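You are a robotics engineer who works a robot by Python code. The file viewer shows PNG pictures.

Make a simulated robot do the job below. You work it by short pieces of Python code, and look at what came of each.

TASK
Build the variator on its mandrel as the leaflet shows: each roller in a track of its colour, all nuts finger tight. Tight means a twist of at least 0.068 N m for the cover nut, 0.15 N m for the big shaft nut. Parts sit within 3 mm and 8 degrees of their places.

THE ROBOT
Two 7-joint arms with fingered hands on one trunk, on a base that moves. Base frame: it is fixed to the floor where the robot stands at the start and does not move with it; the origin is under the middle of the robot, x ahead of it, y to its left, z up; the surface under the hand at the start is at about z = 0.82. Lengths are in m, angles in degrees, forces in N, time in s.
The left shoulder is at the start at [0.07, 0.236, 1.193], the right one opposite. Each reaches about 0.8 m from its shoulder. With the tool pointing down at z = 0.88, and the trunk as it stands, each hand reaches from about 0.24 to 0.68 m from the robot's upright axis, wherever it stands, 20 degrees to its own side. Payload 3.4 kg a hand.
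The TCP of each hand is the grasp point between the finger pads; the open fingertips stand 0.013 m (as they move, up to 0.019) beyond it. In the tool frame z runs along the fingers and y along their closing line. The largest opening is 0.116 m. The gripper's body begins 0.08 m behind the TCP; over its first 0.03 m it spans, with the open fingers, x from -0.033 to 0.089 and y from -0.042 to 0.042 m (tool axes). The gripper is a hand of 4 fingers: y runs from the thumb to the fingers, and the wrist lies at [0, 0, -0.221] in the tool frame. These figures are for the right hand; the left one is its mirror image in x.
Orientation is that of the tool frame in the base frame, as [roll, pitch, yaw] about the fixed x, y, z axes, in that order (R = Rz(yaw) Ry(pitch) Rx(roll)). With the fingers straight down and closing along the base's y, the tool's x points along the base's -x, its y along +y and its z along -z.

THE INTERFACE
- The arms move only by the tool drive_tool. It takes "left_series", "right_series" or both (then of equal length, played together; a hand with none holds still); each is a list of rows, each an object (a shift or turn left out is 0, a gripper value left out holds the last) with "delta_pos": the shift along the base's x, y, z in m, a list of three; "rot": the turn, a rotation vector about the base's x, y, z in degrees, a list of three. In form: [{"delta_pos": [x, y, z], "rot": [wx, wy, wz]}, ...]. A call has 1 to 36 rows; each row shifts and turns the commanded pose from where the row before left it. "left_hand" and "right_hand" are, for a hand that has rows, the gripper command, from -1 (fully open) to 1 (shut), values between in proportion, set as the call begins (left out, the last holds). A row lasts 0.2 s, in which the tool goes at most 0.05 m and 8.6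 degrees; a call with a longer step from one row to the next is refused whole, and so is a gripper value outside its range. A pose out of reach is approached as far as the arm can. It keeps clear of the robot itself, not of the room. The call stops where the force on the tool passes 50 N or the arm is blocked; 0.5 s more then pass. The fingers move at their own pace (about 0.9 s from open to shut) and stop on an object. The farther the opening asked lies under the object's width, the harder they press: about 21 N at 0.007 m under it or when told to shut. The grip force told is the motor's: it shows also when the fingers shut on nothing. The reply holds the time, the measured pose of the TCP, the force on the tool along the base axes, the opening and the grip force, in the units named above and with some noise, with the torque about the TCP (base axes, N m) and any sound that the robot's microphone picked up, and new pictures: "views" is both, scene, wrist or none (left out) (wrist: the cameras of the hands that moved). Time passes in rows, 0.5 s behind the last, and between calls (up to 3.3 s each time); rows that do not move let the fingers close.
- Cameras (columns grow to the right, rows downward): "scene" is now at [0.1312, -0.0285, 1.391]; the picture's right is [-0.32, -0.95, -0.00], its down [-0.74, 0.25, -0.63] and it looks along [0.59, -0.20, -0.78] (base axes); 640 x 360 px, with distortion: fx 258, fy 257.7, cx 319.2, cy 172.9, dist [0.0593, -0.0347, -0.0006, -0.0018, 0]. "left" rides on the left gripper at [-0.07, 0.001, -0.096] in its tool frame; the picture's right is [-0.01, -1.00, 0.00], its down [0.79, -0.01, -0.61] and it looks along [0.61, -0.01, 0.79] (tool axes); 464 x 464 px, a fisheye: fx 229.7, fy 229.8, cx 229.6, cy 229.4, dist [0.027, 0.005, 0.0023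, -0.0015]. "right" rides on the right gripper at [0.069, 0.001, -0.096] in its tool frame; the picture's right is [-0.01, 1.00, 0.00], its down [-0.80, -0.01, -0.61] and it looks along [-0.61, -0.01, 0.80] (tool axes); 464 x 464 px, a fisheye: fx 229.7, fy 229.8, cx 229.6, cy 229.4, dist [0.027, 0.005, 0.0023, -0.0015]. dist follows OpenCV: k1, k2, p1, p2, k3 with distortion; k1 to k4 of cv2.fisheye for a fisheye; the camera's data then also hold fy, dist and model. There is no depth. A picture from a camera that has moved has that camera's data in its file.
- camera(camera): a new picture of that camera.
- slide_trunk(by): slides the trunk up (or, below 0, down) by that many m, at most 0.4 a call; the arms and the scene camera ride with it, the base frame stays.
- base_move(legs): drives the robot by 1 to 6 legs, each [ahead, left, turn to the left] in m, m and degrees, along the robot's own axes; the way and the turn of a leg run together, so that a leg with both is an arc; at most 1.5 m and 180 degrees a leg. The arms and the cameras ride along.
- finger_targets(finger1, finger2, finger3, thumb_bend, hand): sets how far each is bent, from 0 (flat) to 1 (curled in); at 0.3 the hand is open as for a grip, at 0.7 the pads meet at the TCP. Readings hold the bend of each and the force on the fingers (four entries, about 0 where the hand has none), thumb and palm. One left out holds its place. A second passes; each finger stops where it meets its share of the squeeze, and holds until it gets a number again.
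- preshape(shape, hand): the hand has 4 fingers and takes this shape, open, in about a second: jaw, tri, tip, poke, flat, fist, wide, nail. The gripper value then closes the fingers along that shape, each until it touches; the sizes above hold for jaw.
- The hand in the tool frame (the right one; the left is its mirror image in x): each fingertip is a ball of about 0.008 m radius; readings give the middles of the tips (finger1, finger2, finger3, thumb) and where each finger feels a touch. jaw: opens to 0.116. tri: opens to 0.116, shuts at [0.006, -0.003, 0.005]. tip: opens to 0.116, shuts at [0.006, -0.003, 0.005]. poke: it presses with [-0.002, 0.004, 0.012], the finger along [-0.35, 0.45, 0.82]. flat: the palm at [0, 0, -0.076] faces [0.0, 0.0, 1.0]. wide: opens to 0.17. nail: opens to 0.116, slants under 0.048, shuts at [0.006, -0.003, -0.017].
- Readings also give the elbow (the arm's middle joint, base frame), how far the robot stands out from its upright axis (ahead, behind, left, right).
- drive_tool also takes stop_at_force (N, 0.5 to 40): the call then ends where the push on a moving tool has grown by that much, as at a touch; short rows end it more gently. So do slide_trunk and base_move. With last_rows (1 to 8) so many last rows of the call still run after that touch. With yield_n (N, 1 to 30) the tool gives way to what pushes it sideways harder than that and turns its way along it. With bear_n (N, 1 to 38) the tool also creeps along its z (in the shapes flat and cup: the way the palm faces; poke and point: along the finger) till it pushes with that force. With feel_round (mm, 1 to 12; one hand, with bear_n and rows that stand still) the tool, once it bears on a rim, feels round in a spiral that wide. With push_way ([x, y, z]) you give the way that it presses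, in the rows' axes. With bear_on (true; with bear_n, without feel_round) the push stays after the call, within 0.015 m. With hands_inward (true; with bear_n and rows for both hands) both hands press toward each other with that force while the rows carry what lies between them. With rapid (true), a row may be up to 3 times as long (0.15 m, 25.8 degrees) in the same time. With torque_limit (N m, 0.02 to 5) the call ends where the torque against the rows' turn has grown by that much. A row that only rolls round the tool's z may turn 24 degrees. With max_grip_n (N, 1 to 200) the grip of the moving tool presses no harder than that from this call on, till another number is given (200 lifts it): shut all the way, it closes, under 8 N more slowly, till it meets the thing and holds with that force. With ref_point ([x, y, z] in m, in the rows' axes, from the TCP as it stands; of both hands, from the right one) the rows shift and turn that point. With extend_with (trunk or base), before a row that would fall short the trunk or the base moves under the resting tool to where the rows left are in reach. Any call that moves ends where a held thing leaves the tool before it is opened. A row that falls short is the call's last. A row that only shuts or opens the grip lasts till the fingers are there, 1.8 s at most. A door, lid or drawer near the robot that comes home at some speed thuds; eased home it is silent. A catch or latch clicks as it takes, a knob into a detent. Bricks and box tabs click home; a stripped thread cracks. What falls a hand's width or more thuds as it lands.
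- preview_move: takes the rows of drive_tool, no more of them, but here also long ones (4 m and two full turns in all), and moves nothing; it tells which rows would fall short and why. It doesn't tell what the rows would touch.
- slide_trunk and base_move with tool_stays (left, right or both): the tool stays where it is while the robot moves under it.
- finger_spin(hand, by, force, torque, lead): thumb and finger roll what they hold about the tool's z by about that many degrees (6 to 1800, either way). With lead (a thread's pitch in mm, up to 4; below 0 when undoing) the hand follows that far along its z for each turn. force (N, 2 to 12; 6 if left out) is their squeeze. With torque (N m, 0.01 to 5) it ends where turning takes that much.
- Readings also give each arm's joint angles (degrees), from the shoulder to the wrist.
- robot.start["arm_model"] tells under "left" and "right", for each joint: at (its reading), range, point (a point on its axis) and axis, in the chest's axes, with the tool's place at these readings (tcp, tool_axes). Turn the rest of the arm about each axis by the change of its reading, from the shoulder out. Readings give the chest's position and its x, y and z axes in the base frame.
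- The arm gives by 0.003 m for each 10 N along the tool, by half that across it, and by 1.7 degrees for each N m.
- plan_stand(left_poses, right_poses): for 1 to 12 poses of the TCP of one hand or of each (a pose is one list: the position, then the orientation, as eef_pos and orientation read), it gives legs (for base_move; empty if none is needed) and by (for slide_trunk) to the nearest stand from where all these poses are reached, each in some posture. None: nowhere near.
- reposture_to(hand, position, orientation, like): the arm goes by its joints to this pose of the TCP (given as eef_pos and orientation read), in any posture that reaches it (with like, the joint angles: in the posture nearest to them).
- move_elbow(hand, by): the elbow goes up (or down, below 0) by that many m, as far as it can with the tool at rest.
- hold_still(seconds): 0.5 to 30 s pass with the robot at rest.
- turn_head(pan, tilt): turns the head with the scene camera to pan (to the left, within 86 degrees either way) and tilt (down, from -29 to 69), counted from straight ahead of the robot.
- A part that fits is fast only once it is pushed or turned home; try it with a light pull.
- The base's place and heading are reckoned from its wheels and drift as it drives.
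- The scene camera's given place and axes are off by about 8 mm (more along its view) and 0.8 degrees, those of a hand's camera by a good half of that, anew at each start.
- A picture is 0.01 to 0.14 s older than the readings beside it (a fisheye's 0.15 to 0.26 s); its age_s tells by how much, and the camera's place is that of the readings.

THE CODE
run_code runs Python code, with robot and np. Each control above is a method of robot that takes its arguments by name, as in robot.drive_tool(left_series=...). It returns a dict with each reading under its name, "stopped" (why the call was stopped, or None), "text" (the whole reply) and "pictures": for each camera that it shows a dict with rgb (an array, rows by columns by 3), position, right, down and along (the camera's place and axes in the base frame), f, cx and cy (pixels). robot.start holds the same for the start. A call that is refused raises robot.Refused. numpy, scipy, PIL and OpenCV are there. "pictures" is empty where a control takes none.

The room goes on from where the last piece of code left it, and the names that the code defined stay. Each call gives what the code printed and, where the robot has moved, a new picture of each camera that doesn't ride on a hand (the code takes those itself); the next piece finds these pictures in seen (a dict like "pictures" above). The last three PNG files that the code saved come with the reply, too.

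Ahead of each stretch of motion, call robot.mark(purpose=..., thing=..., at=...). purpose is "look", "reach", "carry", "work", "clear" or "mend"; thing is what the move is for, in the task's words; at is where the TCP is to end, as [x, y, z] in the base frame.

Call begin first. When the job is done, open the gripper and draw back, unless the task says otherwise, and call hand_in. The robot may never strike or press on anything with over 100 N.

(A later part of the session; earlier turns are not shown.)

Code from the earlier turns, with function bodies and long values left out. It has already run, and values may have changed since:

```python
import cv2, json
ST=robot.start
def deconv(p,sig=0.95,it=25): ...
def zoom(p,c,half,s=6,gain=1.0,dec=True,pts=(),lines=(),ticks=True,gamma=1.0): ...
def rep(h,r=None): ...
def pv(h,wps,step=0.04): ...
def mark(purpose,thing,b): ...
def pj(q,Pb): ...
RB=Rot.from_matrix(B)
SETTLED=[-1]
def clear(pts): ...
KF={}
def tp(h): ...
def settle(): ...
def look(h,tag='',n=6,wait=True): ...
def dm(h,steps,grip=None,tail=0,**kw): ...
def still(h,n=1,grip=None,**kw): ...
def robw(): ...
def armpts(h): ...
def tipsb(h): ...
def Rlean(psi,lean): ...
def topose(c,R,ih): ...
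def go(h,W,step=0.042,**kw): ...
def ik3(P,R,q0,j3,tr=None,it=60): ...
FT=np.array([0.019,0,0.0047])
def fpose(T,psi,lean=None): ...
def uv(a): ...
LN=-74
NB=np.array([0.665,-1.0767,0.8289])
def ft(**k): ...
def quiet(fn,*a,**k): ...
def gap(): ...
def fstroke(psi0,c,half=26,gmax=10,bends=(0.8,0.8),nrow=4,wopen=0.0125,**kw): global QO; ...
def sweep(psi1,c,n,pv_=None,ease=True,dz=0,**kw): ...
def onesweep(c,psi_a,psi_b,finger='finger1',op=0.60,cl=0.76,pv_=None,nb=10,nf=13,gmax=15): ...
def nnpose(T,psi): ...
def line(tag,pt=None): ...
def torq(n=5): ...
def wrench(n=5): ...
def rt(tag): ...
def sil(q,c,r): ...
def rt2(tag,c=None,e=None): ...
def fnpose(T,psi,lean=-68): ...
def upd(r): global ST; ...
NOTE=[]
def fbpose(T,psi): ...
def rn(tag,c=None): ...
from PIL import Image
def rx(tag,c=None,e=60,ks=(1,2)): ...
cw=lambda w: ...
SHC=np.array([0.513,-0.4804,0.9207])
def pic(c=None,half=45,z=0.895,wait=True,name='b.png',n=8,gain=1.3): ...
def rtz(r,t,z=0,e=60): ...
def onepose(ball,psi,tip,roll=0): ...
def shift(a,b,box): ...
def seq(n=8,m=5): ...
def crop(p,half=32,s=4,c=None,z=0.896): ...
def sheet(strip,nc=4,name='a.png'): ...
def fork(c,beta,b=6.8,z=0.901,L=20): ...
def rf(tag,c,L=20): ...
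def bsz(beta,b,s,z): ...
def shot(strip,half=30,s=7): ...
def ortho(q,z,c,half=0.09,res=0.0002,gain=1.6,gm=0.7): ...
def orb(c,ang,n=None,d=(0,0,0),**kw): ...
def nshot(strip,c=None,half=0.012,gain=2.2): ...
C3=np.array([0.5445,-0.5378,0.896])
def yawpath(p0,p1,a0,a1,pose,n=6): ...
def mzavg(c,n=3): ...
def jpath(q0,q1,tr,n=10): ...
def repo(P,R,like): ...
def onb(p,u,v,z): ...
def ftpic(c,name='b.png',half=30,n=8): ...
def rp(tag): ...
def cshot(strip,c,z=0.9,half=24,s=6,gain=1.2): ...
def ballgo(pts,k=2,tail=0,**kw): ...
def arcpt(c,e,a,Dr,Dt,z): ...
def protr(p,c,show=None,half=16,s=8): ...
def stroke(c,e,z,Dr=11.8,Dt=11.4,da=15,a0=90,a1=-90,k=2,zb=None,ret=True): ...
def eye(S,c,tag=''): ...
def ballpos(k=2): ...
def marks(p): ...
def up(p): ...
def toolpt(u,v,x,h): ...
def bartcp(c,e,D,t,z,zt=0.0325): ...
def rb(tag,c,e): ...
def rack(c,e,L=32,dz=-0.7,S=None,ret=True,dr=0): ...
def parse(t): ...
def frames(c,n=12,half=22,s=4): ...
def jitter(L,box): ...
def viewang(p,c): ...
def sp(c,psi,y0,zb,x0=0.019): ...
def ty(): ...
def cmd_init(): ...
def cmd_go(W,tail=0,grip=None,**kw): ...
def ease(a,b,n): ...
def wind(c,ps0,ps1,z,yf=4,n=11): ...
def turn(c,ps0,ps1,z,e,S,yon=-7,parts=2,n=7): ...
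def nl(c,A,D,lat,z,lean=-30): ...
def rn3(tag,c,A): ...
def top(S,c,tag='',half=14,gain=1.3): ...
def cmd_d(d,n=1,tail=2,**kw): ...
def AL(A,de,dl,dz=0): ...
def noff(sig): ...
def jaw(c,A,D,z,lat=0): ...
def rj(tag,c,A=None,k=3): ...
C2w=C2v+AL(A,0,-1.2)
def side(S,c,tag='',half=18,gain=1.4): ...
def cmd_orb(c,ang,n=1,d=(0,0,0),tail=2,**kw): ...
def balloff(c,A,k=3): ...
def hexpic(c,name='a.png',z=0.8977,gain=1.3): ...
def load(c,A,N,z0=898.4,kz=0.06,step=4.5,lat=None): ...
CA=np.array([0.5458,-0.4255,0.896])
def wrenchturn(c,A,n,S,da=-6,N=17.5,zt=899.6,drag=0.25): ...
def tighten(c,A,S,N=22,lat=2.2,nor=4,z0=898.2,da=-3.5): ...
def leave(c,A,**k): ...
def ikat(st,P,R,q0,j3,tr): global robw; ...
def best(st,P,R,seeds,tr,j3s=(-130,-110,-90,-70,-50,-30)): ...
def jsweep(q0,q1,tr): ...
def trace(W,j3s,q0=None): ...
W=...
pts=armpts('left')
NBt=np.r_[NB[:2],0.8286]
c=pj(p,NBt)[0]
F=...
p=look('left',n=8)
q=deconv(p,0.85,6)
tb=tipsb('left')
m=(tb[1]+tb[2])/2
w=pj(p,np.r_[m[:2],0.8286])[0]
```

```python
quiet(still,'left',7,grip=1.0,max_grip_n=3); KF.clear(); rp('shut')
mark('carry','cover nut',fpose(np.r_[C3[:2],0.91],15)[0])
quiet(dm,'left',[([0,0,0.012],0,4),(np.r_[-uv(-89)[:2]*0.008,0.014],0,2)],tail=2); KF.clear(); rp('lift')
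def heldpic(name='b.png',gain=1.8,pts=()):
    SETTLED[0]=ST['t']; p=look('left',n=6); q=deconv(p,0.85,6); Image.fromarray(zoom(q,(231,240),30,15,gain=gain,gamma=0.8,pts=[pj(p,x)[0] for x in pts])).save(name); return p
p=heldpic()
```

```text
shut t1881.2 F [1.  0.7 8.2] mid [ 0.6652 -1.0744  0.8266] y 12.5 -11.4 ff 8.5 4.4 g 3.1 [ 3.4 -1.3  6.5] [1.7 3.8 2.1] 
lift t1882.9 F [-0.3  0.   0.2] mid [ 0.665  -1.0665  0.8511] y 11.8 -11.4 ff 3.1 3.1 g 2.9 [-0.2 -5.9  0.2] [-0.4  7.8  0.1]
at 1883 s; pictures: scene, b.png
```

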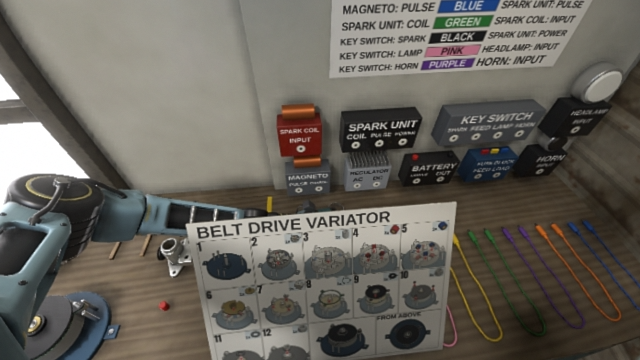

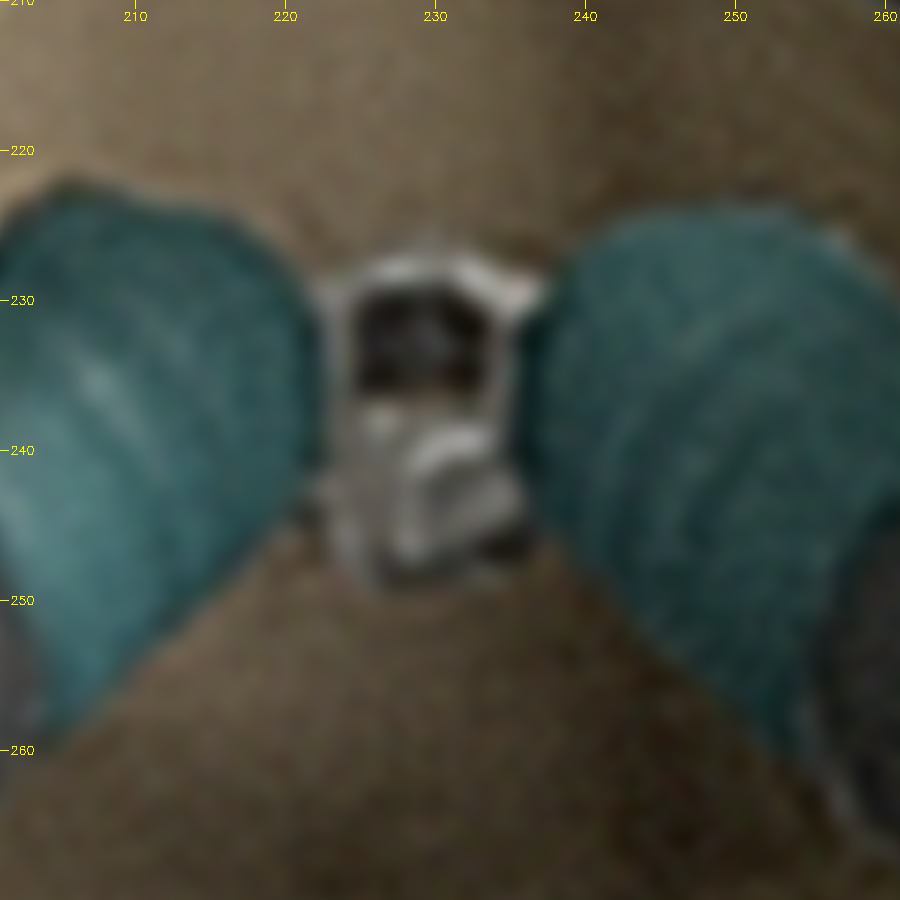

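```python
W=[fpose([0.68,-1.01,0.88],-84),fpose([0.69,-0.95,0.897],-76),fpose([0.69,-0.87,0.92],-64),fpose([0.665,-0.78,0.945],-50)]
r=go('left',W,step=0.012,dang=3); KF.clear(); rp('out')
r=upd(robot.slide_trunk(by=0.04,stop_at_force=10)); KF.clear(); rp('trunk'); print(ST['chest position'])
W=[fpose([0.62,-0.69,0.98],-32),fpose([0.58,-0.61,0.97],-12),fpose([0.553,-0.56,0.955],5),fpose(np.r_[C3[:2],0.932],14)]
trace(W+[fpose(np.r_[C3[:2],0.9085],14)],[ST['left_joint angles'][2],-122]); r=pv('left',W,0.03)
```

```text
preview left : every row is in reach
left t=1888.8 at [ 0.6655 -0.7806  0.9646] yaw -50.0 tilt [ 35.4 -42.2] F [0.2 0.8 0.7] M [-0.02 -0.01  0.01] w 0.0000 g 3.2 j [  67  105 -113  128 -124  -23  -84]
  >> stops so far: 2, the hardest at 64 N
out t1888.8 F [0.2 0.8 0.7] mid [ 0.6655 -0.7797  0.9449] y 11.8 -11.4 ff 3.2 3.2 g 3.2 [-1.3 -5.6 -0.9] [ 0.3  6.9 -0.1] 
trunk t1892.0 F [ 0.1 -0.4 -0.3] mid [ 0.6654 -0.7797  0.984 ] y 11.8 -11.4 ff 3.2 3.3 g 2.9 [-0.3 -5.9  0.9] [-0.5  7.1  0. ] 
[-0.0388, -0.9755, 1.256]
[52, 118, -114, 134, -103, -38, -104] m 10 e 0.000 tcp [ 0.621 -0.69   1.   ] wrist [ 0.44  -0.578  1.06 ] clear 0.188
[35, 119, -116, 135, -87, -61, -113] m 9 e 0.000 tcp [ 0.581 -0.61   0.99 ] wrist [ 0.373 -0.566  1.051] clear 0.223
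[28, 112, -118, 135, -72, -79, -116] m 9 e 0.000 tcp [ 0.554 -0.56   0.975] wrist [ 0.342 -0.578  1.035] clear 0.224
[28, 105, -120, 133, -63, -87, -116] m 11 e 0.000 tcp [ 0.545 -0.538  0.952] wrist [ 0.339 -0.589  1.013] clear 0.211
[29, 100, -122, 128, -61, -89, -116] m 16 e 0.000 tcp [ 0.545 -0.538  0.928] wrist [ 0.339 -0.589  0.989] clear 0.205
preview left : every row is in reach
at 1892 s; pictures: scene
```

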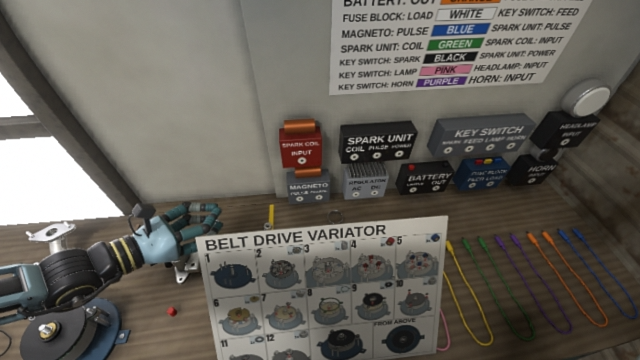

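```python
W[-1]=fpose(np.r_[C3[:2],0.934],14)
quiet(go,'left',W,step=0.012,dang=3,tail=2); KF.clear(); rp('hover')
p=look('left',n=8); q=deconv(p,0.85,6); tb=tipsb('left'); m=(tb[1]+tb[2])/2
Image.fromarray(zoom(q,(231,255),45,10,gain=1.4,gamma=0.8,pts=[pj(p,np.r_[C3[:2],0.9023])[0],pj(p,np.r_[m[:2],0.9023])[0]])).save('b.png'); print(pj(p,np.r_[C3[:2],0.9023])[0],pj(p,np.r_[m[:2],0.9023])[0])
Image.fromarray(cv2.resize(p['rgb'],(928,928),interpolation=cv2.INTER_CUBIC)).save('a.png')
```

```text
hover t1898.5 F [-0.1  0.1 -0.1] mid [ 0.5447 -0.5392  0.9344] y 11.8 -11.4 ff 3.3 3.2 g 3.4 [ 0.  -6.3  0.1] [-0.3  6.9 -0.2] 
[228.1153 262.3487] [230.1331 262.574 ]
at 1899 s; pictures: scene, b.png, a.png
```

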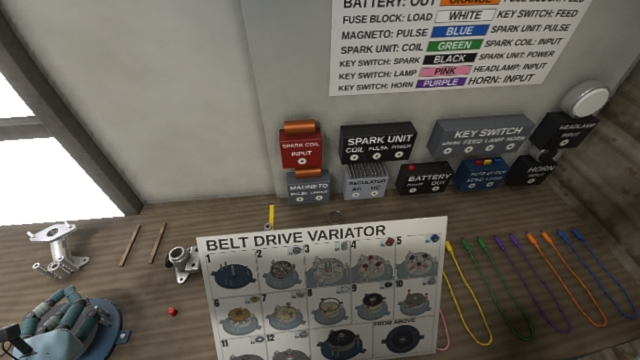

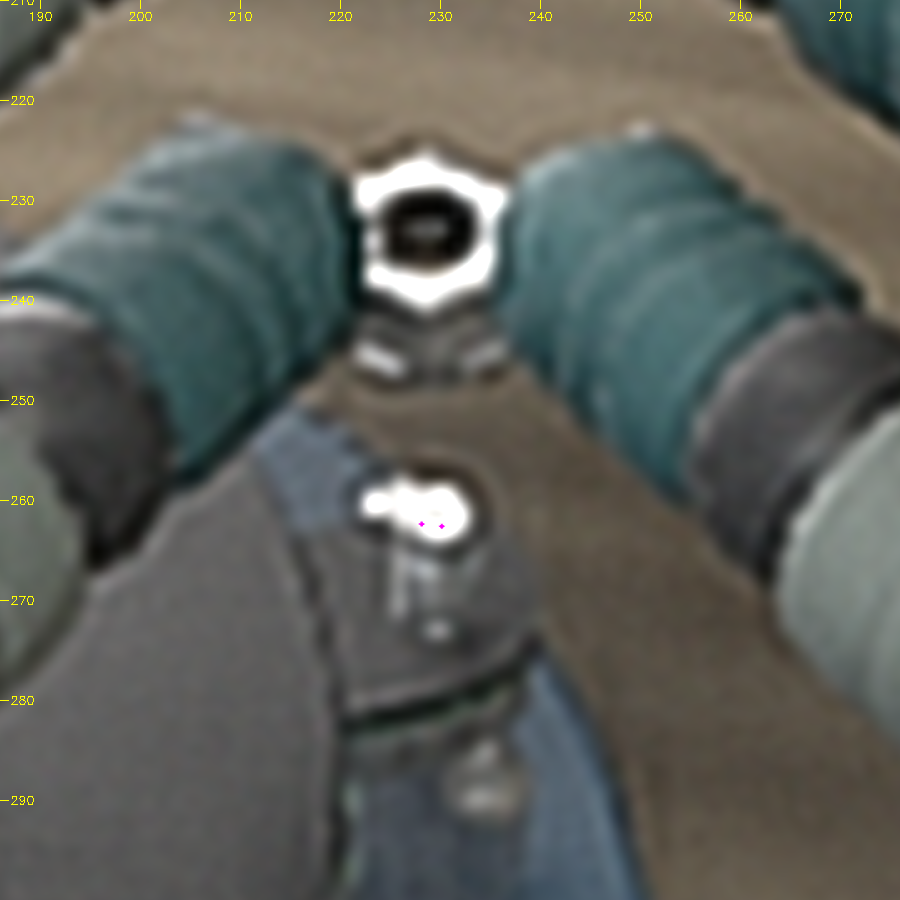

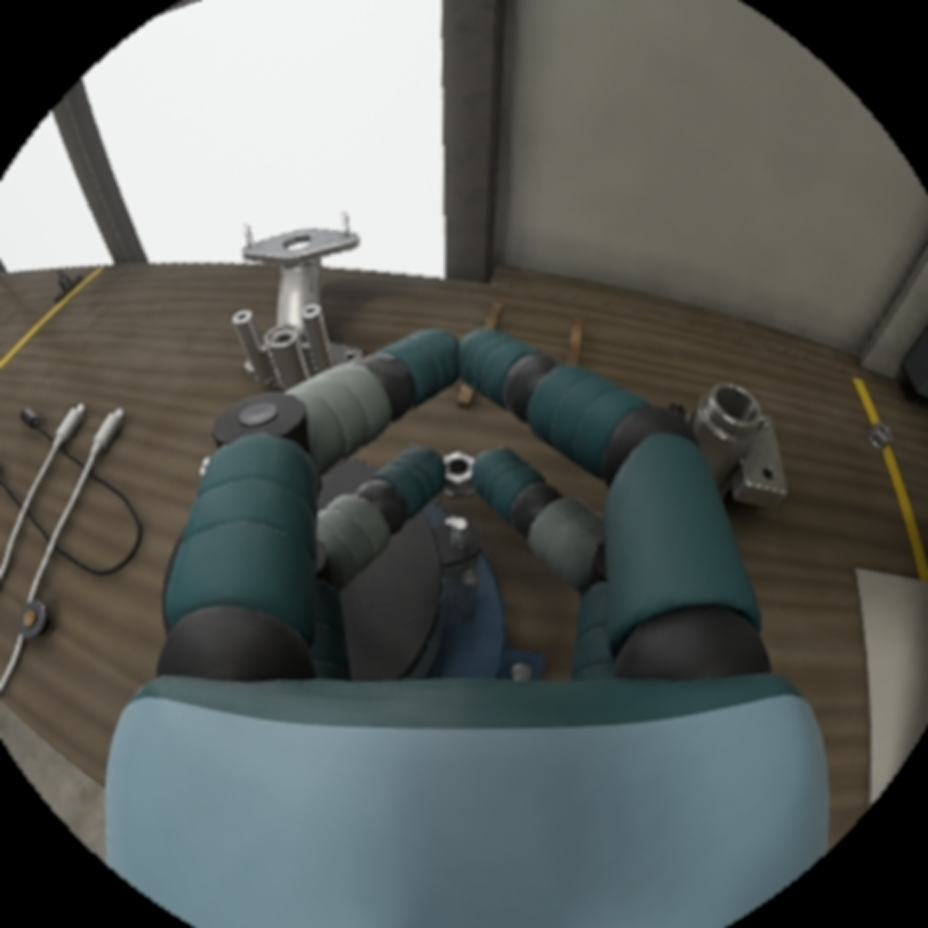

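```python
b,R=tp('left'); zb=(b+(RB*R).apply(FT))[2]
st=onb(p,229.5,261.5,0.9023); nt=onb(p,228.7,233.0,zb+0.0015); d=st-nt; print(st,nt,np.round(d*1e3,1))
quiet(dm,'left',[(np.r_[d[:2],-0.008],0,2),([0,0,0.918-zb+0.008],0,3)],tail=2); KF.clear(); rp('near')
p=look('left',n=8); q=deconv(p,0.85,6); b,R=tp('left'); zb=(b+(RB*R).apply(FT))[2]; nt=onb(p,228.7,233.0,zb+0.0015)
P_=[pj(p,np.r_[nt[:2],z])[0] for z in (0.9023,0.8897)]; print(zb,P_)
Image.fromarray(zoom(q,(230,246),26,17,gain=1.3,gamma=0.8,pts=P_)).save('b.png')
```

```text
[ 0.5454 -0.5386  0.9023] [ 0.5461 -0.5377  0.9362] [ -0.7  -0.9 -33.9]
near t1900.5 F [ 0.  -0.1 -0.4] mid [ 0.5449 -0.5394  0.9178] y 11.8 -11.4 ff 3.2 3.3 g 3.0 [-0.4 -6.2  0.5] [-0.5  7.7  0.7] 
0.9180416209325257 [array([228.5992, 248.2511]), array([228.5382, 257.6733])]
at 1901 s; pictures: scene, b.png
```

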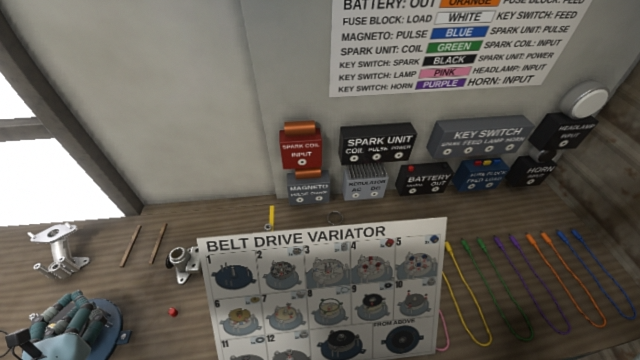

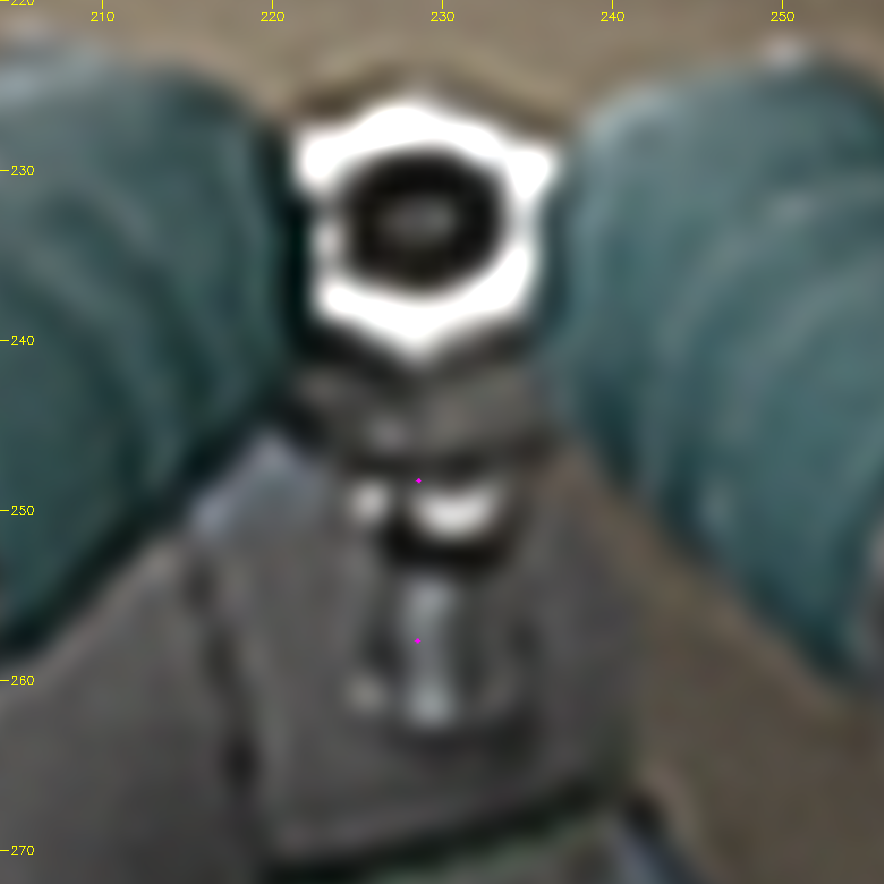

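```python
quiet(dm,'left',[(bsz(14,-0.5,-1.0,-2),0,1),(bsz(14,0,0,-4.5),0,3)],tail=1); KF.clear(); rp('on'); S=[]
def held(S,tag=''):
    SETTLED[0]=ST['t']; p=look('left',n=4); im=zoom(deconv(p,0.85,6),(230,243),22,9,gain=1.3,gamma=0.8,ticks=False).copy(); cv2.putText(im,'%.1f %s'%(ST['t'],tag),(2,12),0,0.45,(255,255,0),1); S.append(im)
held(S)
quiet(dm,'left',[(bsz(14,0,0,-3),0,2)],tail=1); KF.clear(); rp('on2'); held(S); sheet(S,2); print(NOTE[-1])
```

```text
on t1902.3 F [-0.5  0.3 -0.2] mid [ 0.5443 -0.54    0.911 ] y 11.8 -11.4 ff 3.3 3.2 g 3.4 [-1.  -6.3 -0.4] [0.  7.4 0.4] 
on2 t1903.1 F [-0.3  0.   1.1] mid [ 0.5449 -0.5412  0.908 ] y 11.8 -11.4 ff 3.5 2.9 g 3.5 [-0.3 -5.6  0.3] [-1.7  7.2 -0.6] 
(1337.1, 'stopped in row 2 (left hand): the held thing left the tool; the commanded pose is now the measured one')
at 1903 s; pictures: scene, a.png
```

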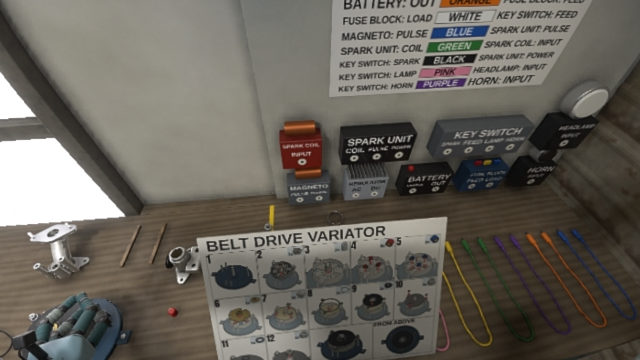

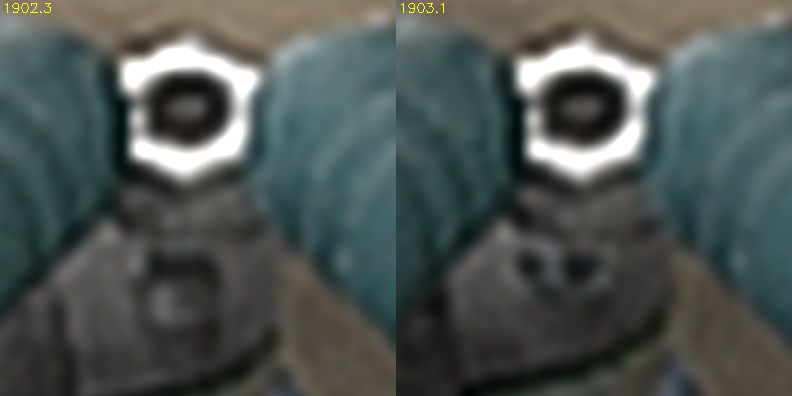

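```python
quiet(dm,'left',[(bsz(14,0,0.5,-1.5),0,2)],tail=1); KF.clear(); F=rp('on3'); held(S)
if ST['left_finger forces'][1]>2 and F[2]<2.5:
    quiet(dm,'left',[(bsz(14,0,0,-1.5),0,2)],tail=1); KF.clear(); F=rp('on4'); held(S)
sheet(S[1:],3); print(NOTE[-1])
```

```text
on3 t1904.0 F [ 0.9  0.4 -0.1] mid [ 0.544  -0.5409  0.9066] y 11.8 -11.4 ff 3.6 2.9 g 3.5 [-0.5 -5.5  0. ] [-0.9  7.8  0.1] 
on4 t1905.0 F [ 0.   1.  -0.1] mid [ 0.545  -0.5415  0.9055] y 11.8 -11.4 ff 3.6 2.9 g 3.3 [-0.6 -5.8  0. ] [-1.1  7.6 -0.1] 
(1337.1, 'stopped in row 2 (left hand): the held thing left the tool; the commanded pose is now the measured one')
at 1905 s; pictures: scene, a.png
```

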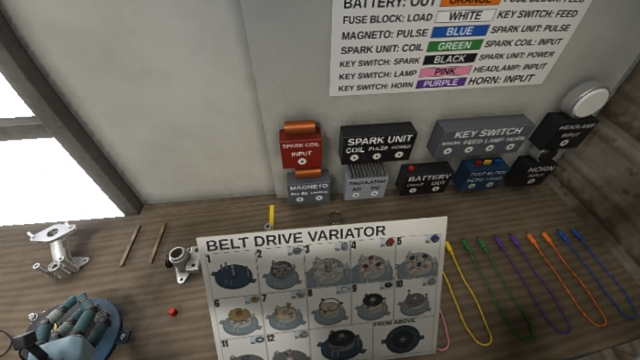

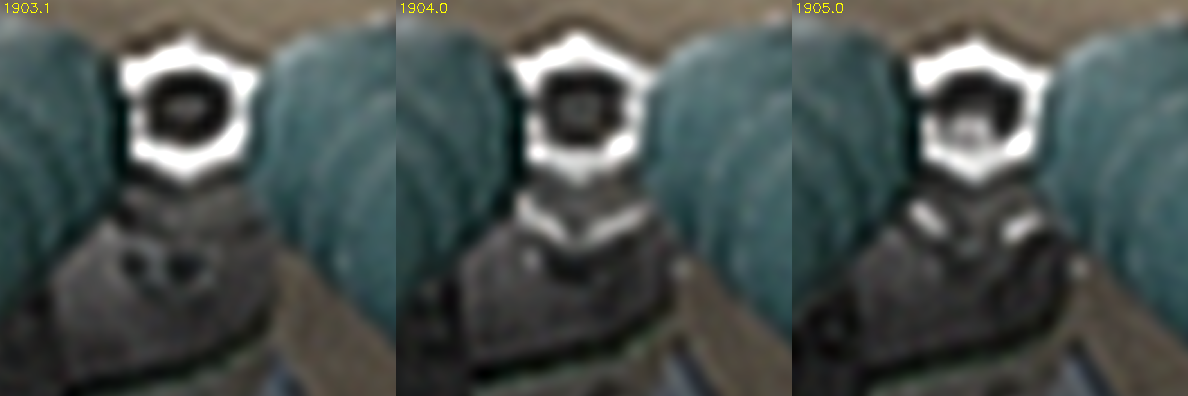

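```python
import inspect
rep('left'); print(tipsb('left'))
p=heldpic('b.png'); Image.fromarray(p['rgb']).save('a.png')
```

```text
left t=1905.0 at [ 0.5456 -0.5416  0.9253] yaw 14.2 tilt [53.4 13.5] F [ 0.   1.  -0.1] M [0.03 0.02 0.03] w 0.0000 g 3.3 j [  36   98 -129  127  -62  -91 -116]
[[ 0.5544 -0.5322  0.9432]
 [ 0.5421 -0.5303  0.9055]
 [ 0.5479 -0.5528  0.9055]
 [ 0.5565 -0.5444  0.9422]]
at 1905 s; pictures: b.png, a.png
```

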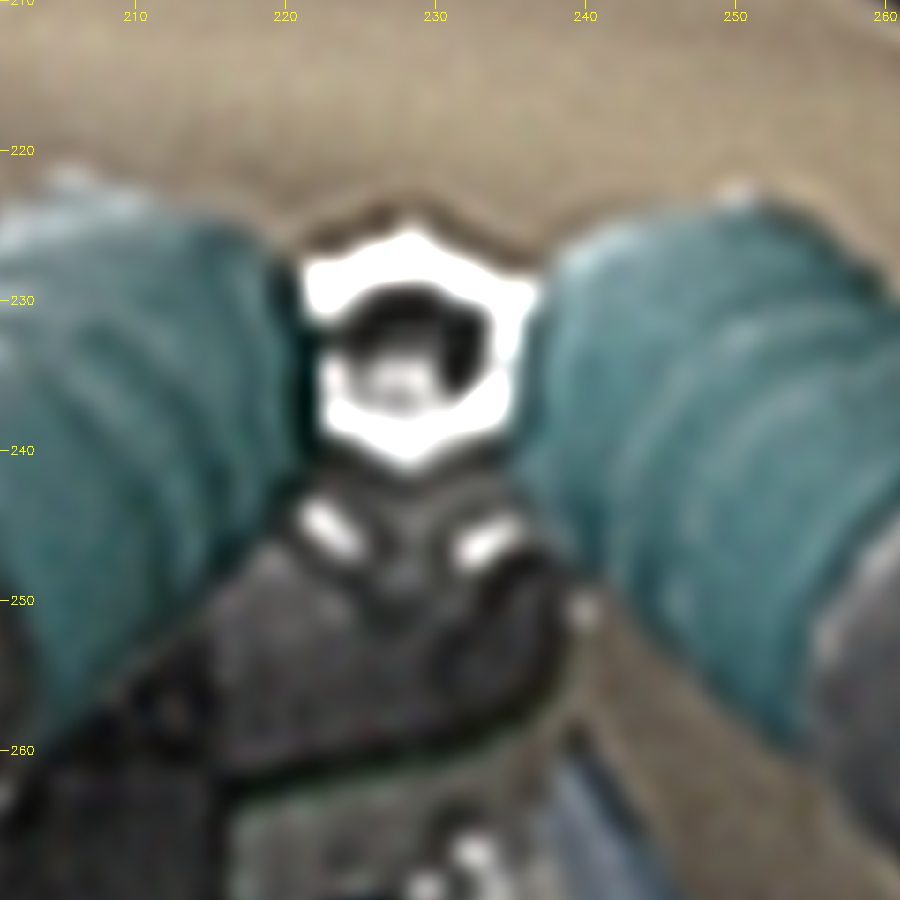

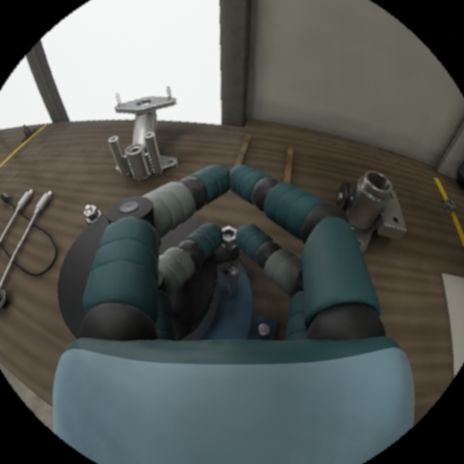

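```python
cmd_init(); S=[]
cB=np.array([0.545,-0.5405])
for k in range(3):
    cmd_d([0,0,-0.0014],n=2,tail=2); F=rx('down',cB,14,(1,2))
    SETTLED[0]=ST['t']; p=look('left',n=6); S.append(zoom(deconv(p,0.85,6),(231,238),20,10,gain=1.3,gamma=0.8,ticks=False).copy())
    if F[2]>2.2: break
sheet(S,3,'a.png')
```

```text
down t1905.9 yaw 14 F(0.1 0.3 -0.2) Mz -0.000 ff [0.0, 3.2, 3.2, 0.0] g 3.4 f2(-1.5 10.9 0.9042)@[0.0 -5.8 -0.1] f3(-1.3 -12.3 0.9041)@[-0.2 7.2 0.4] 
down t1906.8 yaw 14 F(0.0 -0.3 0.1) Mz -0.020 ff [0.1, 3.5, 3.3, 0.0] g 3.0 f2(-1.4 12.2 0.9013)@[0.1 -6.0 0.1] f3(-1.2 -11.0 0.9013)@[0.3 6.7 -0.2] 
down t1907.9 yaw 14 F(-2.9 -0.0 0.3) Mz 0.009 ff [0.0, 2.4, 2.0, 0.0] g 3.3 f2(-4.3 7.1 0.9017)@[-2.9 -2.3 5.4] f3(-5.1 -4.9 0.9018)@[-2.3 2.7 5.1]
at 1908 s; pictures: scene, a.png
```

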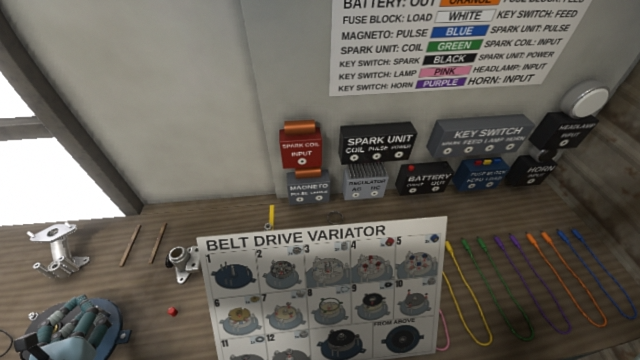

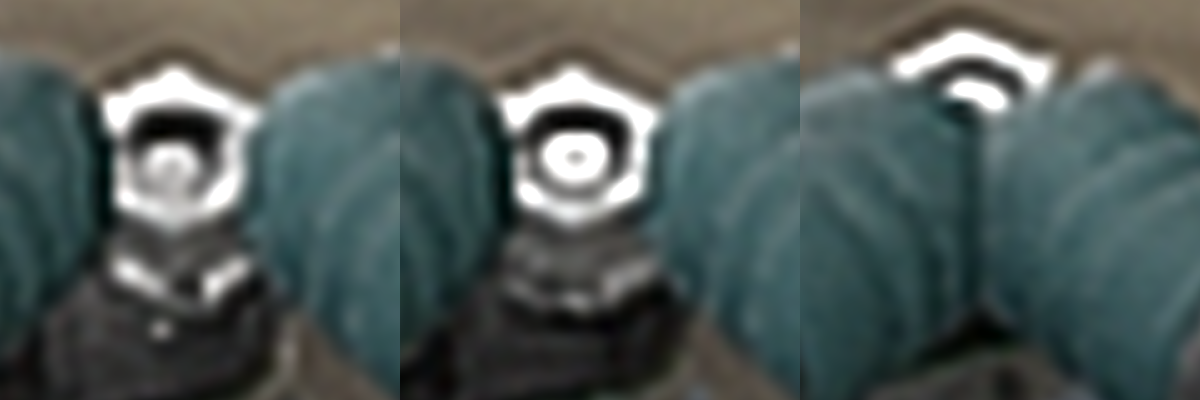

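```python
b,R=tp('left')
mark('clear','cover nut',b+[0,0,0.04]) if False else None
print(LN, FT)
```

```text
-74 [0.019  0.     0.0047]
at 1908 s; pictures: none, as the robot has not moved
```

```python
print(robw(), ST['chest'] if 'chest' in ST else [k for k in ST if 'chest' in k])
cB=np.array([0.545,-0.540])
for j3 in (-110,-90,-70,-50,-30):
  for seed in ([30,60,j3,100,-60,60,0],[30,60,j3,100,60,60,0],[30,60,j3,100,0,60,100],[30,60,j3,100,-60,-60,0]):
    P,R=sp(cB,30,4,0.901)
    qq,e,m,pts=ik3(P,R,np.array(seed,float),j3)
    if e<0.002: print(j3,np.round(qq).astype(int).tolist(),round(m),round(clear(pts),3),np.round(pts[1],2))
```

```text
(np.float64(0.18729099923069728), np.float64(-0.9469306089223926), np.float64(-16.32401435598242)) ['chest position', 'chest axes']
-110 [82, 116, -110, 119, -101, 65, -39] 25 0.218 [ 0.3  -0.46  1.26]
-110 [82, 116, -110, 119, 259, 65, -39] -95 0.218 [ 0.3  -0.46  1.26]
-110 [82, 116, -110, 119, -101, 65, 321] -149 0.218 [ 0.3  -0.46  1.26]
-110 [82, 116, -110, 119, -101, 65, -39] 25 0.218 [ 0.3  -0.46  1.26]
-90 [53, 114, -90, 119, -94, 54, -38] 25 0.218 [ 0.33 -0.47  1.31]
-90 [53, 114, -90, 119, 266, 54, -38] -102 0.218 [ 0.33 -0.47  1.31]
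-90 [53, 114, -90, 119, 86, -54, 142] 25 0.218 [ 0.33 -0.47  1.31]
-90 [53, 114, -90, 119, -94, 54, -38] 25 0.218 [ 0.33 -0.47  1.31]
-70 [25, 116, -70, 119, -86, 43, -38] 25 0.218 [ 0.36 -0.48  1.35]
-70 [25, 116, -70, 119, 274, 43, -38] -110 0.218 [ 0.36 -0.48  1.35]
-70 [25, 116, -70, 119, 94, -43, 142] 25 0.218 [ 0.36 -0.48  1.35]
-70 [25, 116, -70, 119, -266, -43, 142] -102 0.218 [ 0.36 -0.48  1.35]
-50 [-11, 127, -50, 119, -65, 24, -47] 20 0.218 [ 0.43 -0.53  1.4 ]
-50 [-11, 127, -50, 119, 295, 24, -47] -131 0.218 [ 0.43 -0.53  1.4 ]
-50 [-11, 127, -50, 119, -65, 24, -47] 20 0.218 [ 0.43 -0.53  1.4 ]
-50 [-63, 167, -50, 119, -98, -38, 19] -20 0.174 [ 0.57 -0.73  1.36]
at 1908 s; pictures: none, as the robot has not moved
```

```python
tr=ST['chest position'][2]; q=np.array(ST['left_joint angles'],float)
b,R=tp('left')
P1=b+np.r_[-0.004*uv(14)[:2],0.065]
W=[(b+np.r_[-0.003*uv(14)[:2],0.008],R),(P1,R)]
q1=trace(W,[-129,-125])
P2,R2=sp(cB,122,4,0.975)
for j3 in (-110,-95,-80):
    q2,e,m,pts=ik3(P2,R2,np.array([53,114,-90,119,-94,54,-130.]),j3); print(j3,np.round(q2),e,m)
q2,e,m,pts=ik3(P2,R2,np.array([53,114,-90,119,-94,54,-130.]),-100)
jpath(q1,q2,tr)
trace([sp(cB,ps,4,0.901) for ps in (122,90,60,30,0,-30,-60)],[-100,-100],q0=q2)
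```

```text
[36, 99, -129, 128, -62, -90, -117] m 16 e 0.000 tcp [ 0.54  -0.542  0.929] wrist [ 0.334 -0.594  0.99 ] clear 0.204
[35, 115, -125, 139, -67, -82, -119] m 5 e 0.000 tcp [ 0.539 -0.542  0.986] wrist [ 0.333 -0.594  1.047] clear 0.220
-110 [ 107.  132. -110.  126. -103.   91.   45.] 5.168874928003171e-07 15.387768697094003
-95 [  78.  127.  -95.  126.  -93.   74. -313.] 2.1711252808489996e-05 -140.79368720307338
-80 [  51.  128.  -80.  126.  -83.   59. -313.] 6.0877707127025195e-05 -141.3992577696178
[ 0.539 -0.542  0.986] wrist [ 0.333 -0.594  1.047] elb [ 0.33 -0.47  1.33]
[ 0.569 -0.579  0.968] wrist [ 0.362 -0.59   1.047] elb [ 0.32 -0.47  1.32]
[ 0.589 -0.612  0.956] wrist [ 0.391 -0.585  1.051] elb [ 0.31 -0.47  1.32]
[ 0.601 -0.638  0.948] wrist [ 0.419 -0.58   1.059] elb [ 0.3  -0.47  1.32]
[ 0.605 -0.654  0.941] wrist [ 0.445 -0.574  1.071] elb [ 0.29 -0.47  1.31]
[ 0.604 -0.657  0.936] wrist [ 0.469 -0.567  1.087] elb [ 0.28 -0.47  1.31]
[ 0.598 -0.647  0.933] wrist [ 0.49  -0.56   1.105] elb [ 0.27 -0.47  1.3 ]
[ 0.59  -0.626  0.935] wrist [ 0.508 -0.552  1.127] elb [ 0.26 -0.47  1.29]
[ 0.577 -0.596  0.943] wrist [ 0.522 -0.543  1.15 ] elb [ 0.26 -0.47  1.28]
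[ 0.561 -0.559  0.957] wrist [ 0.533 -0.533  1.175] elb [ 0.25 -0.47  1.27]
[ 0.538 -0.522  0.98 ] wrist [ 0.538 -0.522  1.201] elb [ 0.24 -0.47  1.26]
[64, 119, -100, 121, -97, 56, -309] m -137 e 0.000 tcp [ 0.538 -0.522  0.906] wrist [ 0.538 -0.522  1.127] clear 0.226
[66, 117, -100, 119, -96, 57, -341] m -169 e 0.000 tcp [ 0.549 -0.521  0.906] wrist [ 0.549 -0.521  1.127] clear 0.226
[67, 116, -100, 118, -96, 58, -370] m -198 e 0.000 tcp [ 0.558 -0.526  0.906] wrist [ 0.558 -0.526  1.127] clear 0.226
[67, 114, -100, 119, -97, 59, -398] m -226 e 0.000 tcp [ 0.563 -0.534  0.906] wrist [ 0.563 -0.534  1.127] clear 0.218
[68, 114, -100, 120, -98, 59, -426] m -254 e 0.000 tcp [ 0.564 -0.544  0.906] wrist [ 0.564 -0.544  1.127] clear 0.208
[67, 114, -100, 122, -99, 59, -454] m -282 e 0.000 tcp [ 0.559 -0.553  0.906] wrist [ 0.559 -0.553  1.127] clear 0.199
[66, 115, -100, 124, -100, 59, -482] m -310 e 0.000 tcp [ 0.551 -0.558  0.906] wrist [ 0.551 -0.558  1.127] clear 0.193
at 1908 s; pictures: none, as the robot has not moved
```

```python
P1,R1=topose(np.r_[0.535,-0.535,0.975],Rlean(14,-50),FT),Rlean(14,-50)
W=[(b+np.r_[-0.003*uv(14)[:2],0.008],R),(b+np.r_[-0.004*uv(14)[:2],0.025],R),(P1,R1)]
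q1=trace(W,[-129,-120])
P2,R2=sp(cB,122,4,0.985); q2,e,m,pts=ik3(P2,R2,np.array([64,119,-100,121,-97,56,51.]),-100); print(np.round(q2),m)
sw=jsweep(q1,q2,tr); print(np.round(sw,3))
mark('clear','cover nut',P1)
r=go('left',W,step=0.02)
p=pic(cB,half=30,z=0.9,name='b.png')
```

```text
[36, 99, -129, 128, -62, -90, -117] m 16 e 0.000 tcp [ 0.54  -0.542  0.929] wrist [ 0.334 -0.594  0.99 ] clear 0.204
[32, 103, -124, 132, -63, -89, -117] m 12 e 0.000 tcp [ 0.539 -0.542  0.946] wrist [ 0.333 -0.594  1.007] clear 0.209
[64, 150, -120, 148, -19, -25, -167] m -4 e 0.000 tcp [ 0.543 -0.533  0.993] wrist [ 0.379 -0.574  1.135] clear 0.226
[  91.  129. -100.  127.  -96.   83.   46.] 17.40291628489588
[[ 0.543 -0.533  0.993]
 [ 0.572 -0.569  1.003]
 [ 0.587 -0.604  1.01 ]
 [ 0.59  -0.632  1.012]
 [ 0.585 -0.651  1.009]
 [ 0.575 -0.658  1.001]
 [ 0.564 -0.652  0.991]
 [ 0.554 -0.633  0.982]
 [ 0.546 -0.603  0.976]
 [ 0.541 -0.565  0.978]
 [ 0.538 -0.522  0.99 ]]
preview left : left hand would fall short: row 5, 6 (row 5: joint 4 at its end (1 is at the shoulder); short by 0.012 m and 6.0 degrees; the last pose is in reach with the trunk moved by 0.05 m; with extend_with the robot looks for a place from which the rows are in reach)
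NOT MOVED
at 1908 s; pictures: scene, b.png
```

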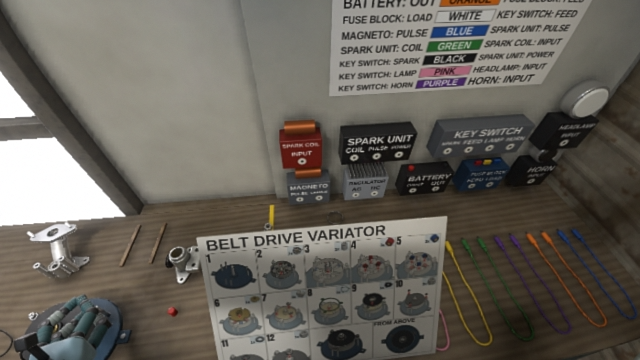

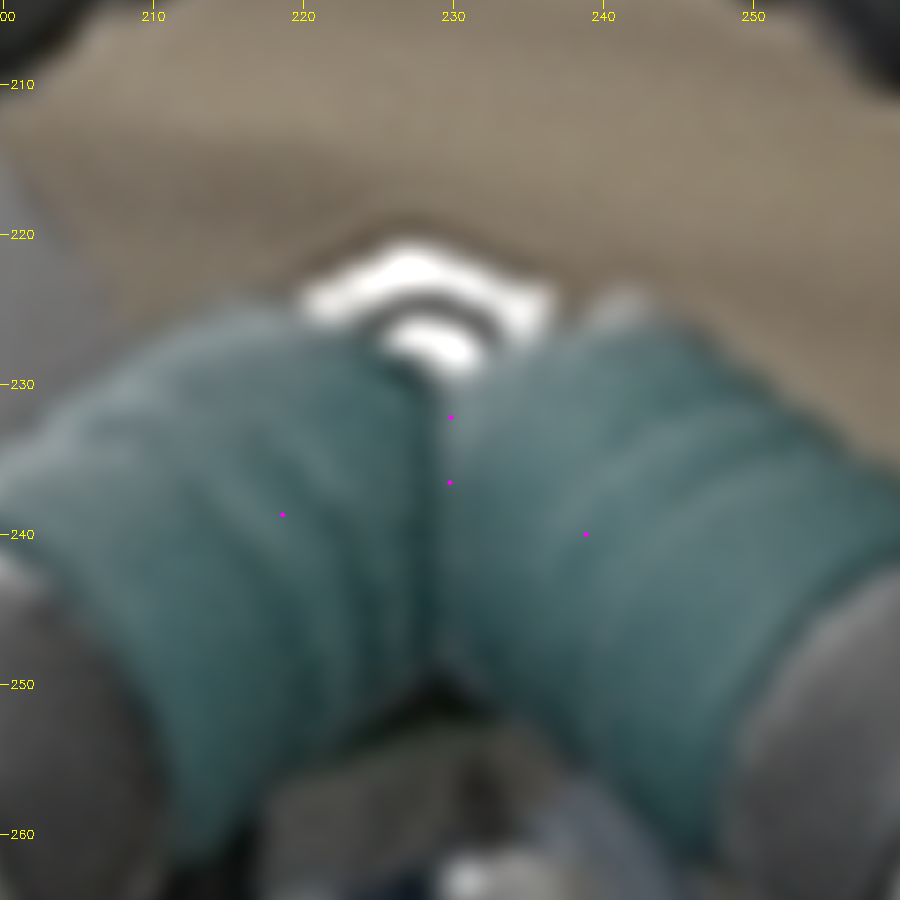

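```python
P1,R1=topose(np.r_[0.565,-0.535,0.965],Rlean(14,-60),FT),Rlean(14,-60)
W=[(b+np.r_[-0.003*uv(14)[:2],0.008],R),(b+np.r_[-0.003*uv(14)[:2],0.025],R),(P1,R1)]
q1=trace(W,[-129,-122])
sw=jsweep(q1,q2,tr); print(np.round(sw,3))
mark('clear','cover nut',P1)
r=go('left',W,step=0.02)
p=pic(cB,half=30,z=0.9,name='b.png')
```

```text
[36, 99, -129, 128, -62, -90, -117] m 16 e 0.000 tcp [ 0.54  -0.542  0.929] wrist [ 0.334 -0.594  0.99 ] clear 0.204
[33, 103, -126, 132, -63, -88, -117] m 12 e 0.000 tcp [ 0.54  -0.542  0.946] wrist [ 0.334 -0.594  1.007] clear 0.208
[55, 134, -122, 144, -49, -44, -134] m 0 e 0.000 tcp [ 0.57  -0.534  0.984] wrist [ 0.384 -0.58   1.094] clear 0.217
[[ 0.57  -0.534  0.984]
 [ 0.592 -0.572  0.981]
 [ 0.603 -0.605  0.979]
 [ 0.606 -0.63   0.977]
 [ 0.602 -0.645  0.973]
 [ 0.594 -0.648  0.968]
 [ 0.584 -0.64   0.964]
 [ 0.574 -0.62   0.962]
 [ 0.563 -0.592  0.965]
 [ 0.552 -0.559  0.974]
 [ 0.538 -0.522  0.99 ]]
preview left : every row is in reach
left t=1909.5 at [ 0.5703 -0.5337  0.9838] yaw 14.0 tilt [48.1 12. ] F [0.2 0.1 0.8] M [ 0.01  0.05 -0.02] w 0.0000 g 2.9 j [  29  127 -107  144  -51  -57 -120]
  >> stops so far: 2, the hardest at 64 N
at 1910 s; pictures: scene, b.png
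```

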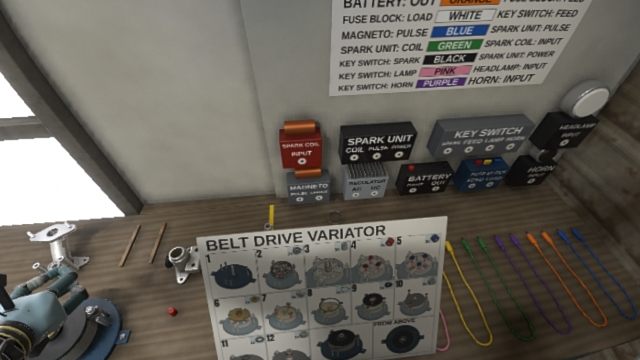

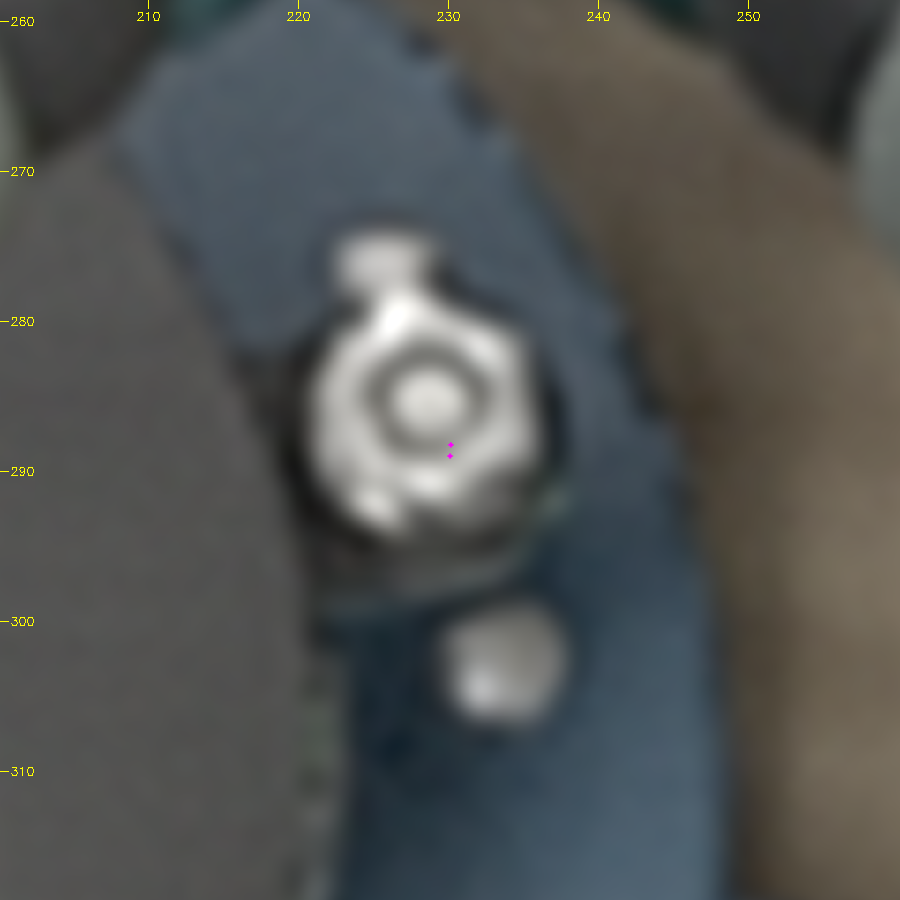

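```python
mark('reach','cover nut',sp(cB,122,4,0.901)[0])
ft(finger1=0,finger2=0,thumb_bend=0,finger3=0.65)
P2,R2=sp(cB,122,4,0.975); q2,e,m,pts=ik3(P2,R2,np.array([64,119,-100,121,-97,56,51.]),-100)
print(np.round(jsweep(np.array(ST['left_joint angles'],float),q2,tr),3))
r=repo(P2,R2,q2)
print(ST['left_fingertips'])
p=look('left',n=6); Image.fromarray(p['rgb']).save('a.png')
```

```text
ft t=1911.5 ff [0.1, 0.0, 0.0, 0.0, 0.0, 0.1] tips [[-0.0189, 0.0142, 0.0055], [0.0188, 0.0153, 0.0065], [0.0189, -0.0081, 0.0039], [-0.0184, -0.0168, 0.0083]] 
  >> stops so far: 2, the hardest at 64 N
[[ 0.567 -0.532  0.984]
 [ 0.586 -0.568  0.974]
 [ 0.596 -0.6    0.968]
 [ 0.6   -0.623  0.963]
 [ 0.597 -0.637  0.959]
 [ 0.592 -0.64   0.955]
 [ 0.584 -0.631  0.953]
 [ 0.574 -0.613  0.953]
 [ 0.564 -0.587  0.956]
 [ 0.553 -0.556  0.966]
 [ 0.538 -0.522  0.981]]
left t=1914.5 at [ 0.5386 -0.5219  0.9803] yaw 122.0 tilt [-0.  0.] F [-0.1  0.3  0. ] M [-0.   -0.02  0.02] w 0.0843 g 0.1 j [ 82 129 -97 127 -94  76  47]
  >> stops so far: 2, the hardest at 64 N
[[-0.0194, 0.0373, 0.0099], [0.0188, 0.0376, 0.0089], [0.0192, -0.0148, 0.0052], [-0.0197, -0.0623, 0.0073]]
at 1915 s; pictures: scene, a.png
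```

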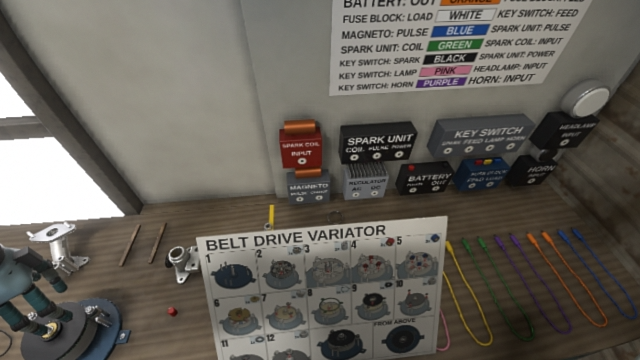

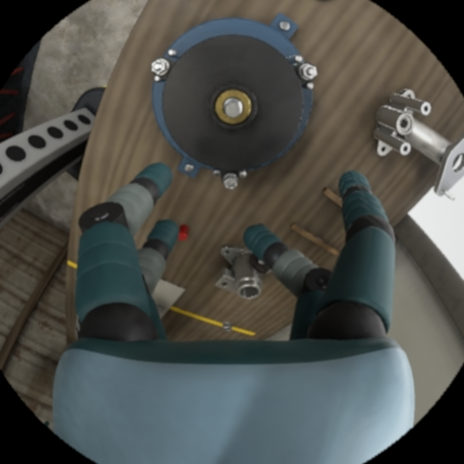

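```python
P3,R3=sp(cB,122,4,0.935)
r=go('left',[(P3,R3)],step=0.01,max_grip_n=5.5)
settle(); print(ST['left_fingertips'])
p=look('left',n=8)
ims=[]
for c,z in ((cB,0.9023),(SHC,0.9207),(CA,0.9023),(C2w,0.9023)):
    q=pj(p,np.r_[c[:2],z])[0]; ims.append(zoom(p,q,18,12,gain=1.1,gamma=0.8,pts=[q]))
    print(q)
sheet(ims,2,'a.png')
```

```text
preview left : every row is in reach
left t=1916.9 at [ 0.5383 -0.5218  0.9397] yaw 122.0 tilt [-0. -0.] F [-0.6  0.   0.2] M [-0.02  0.01  0.04] w 0.1431 g 0.1 j [  80  126 -104  125  -98   68   48]
  >> stops so far: 2, the hardest at 64 N
[[-0.0189, 0.0702, 0.002], [0.0188, 0.0713, 0.0027], [0.0192, -0.0148, 0.0052], [-0.0188, -0.0899, -0.0099]]
[225.0814 208.7761]
[232.8719 117.0597]
[331.3898  72.0523]
[134.2536  62.6339]
at 1917 s; pictures: scene, a.png
```

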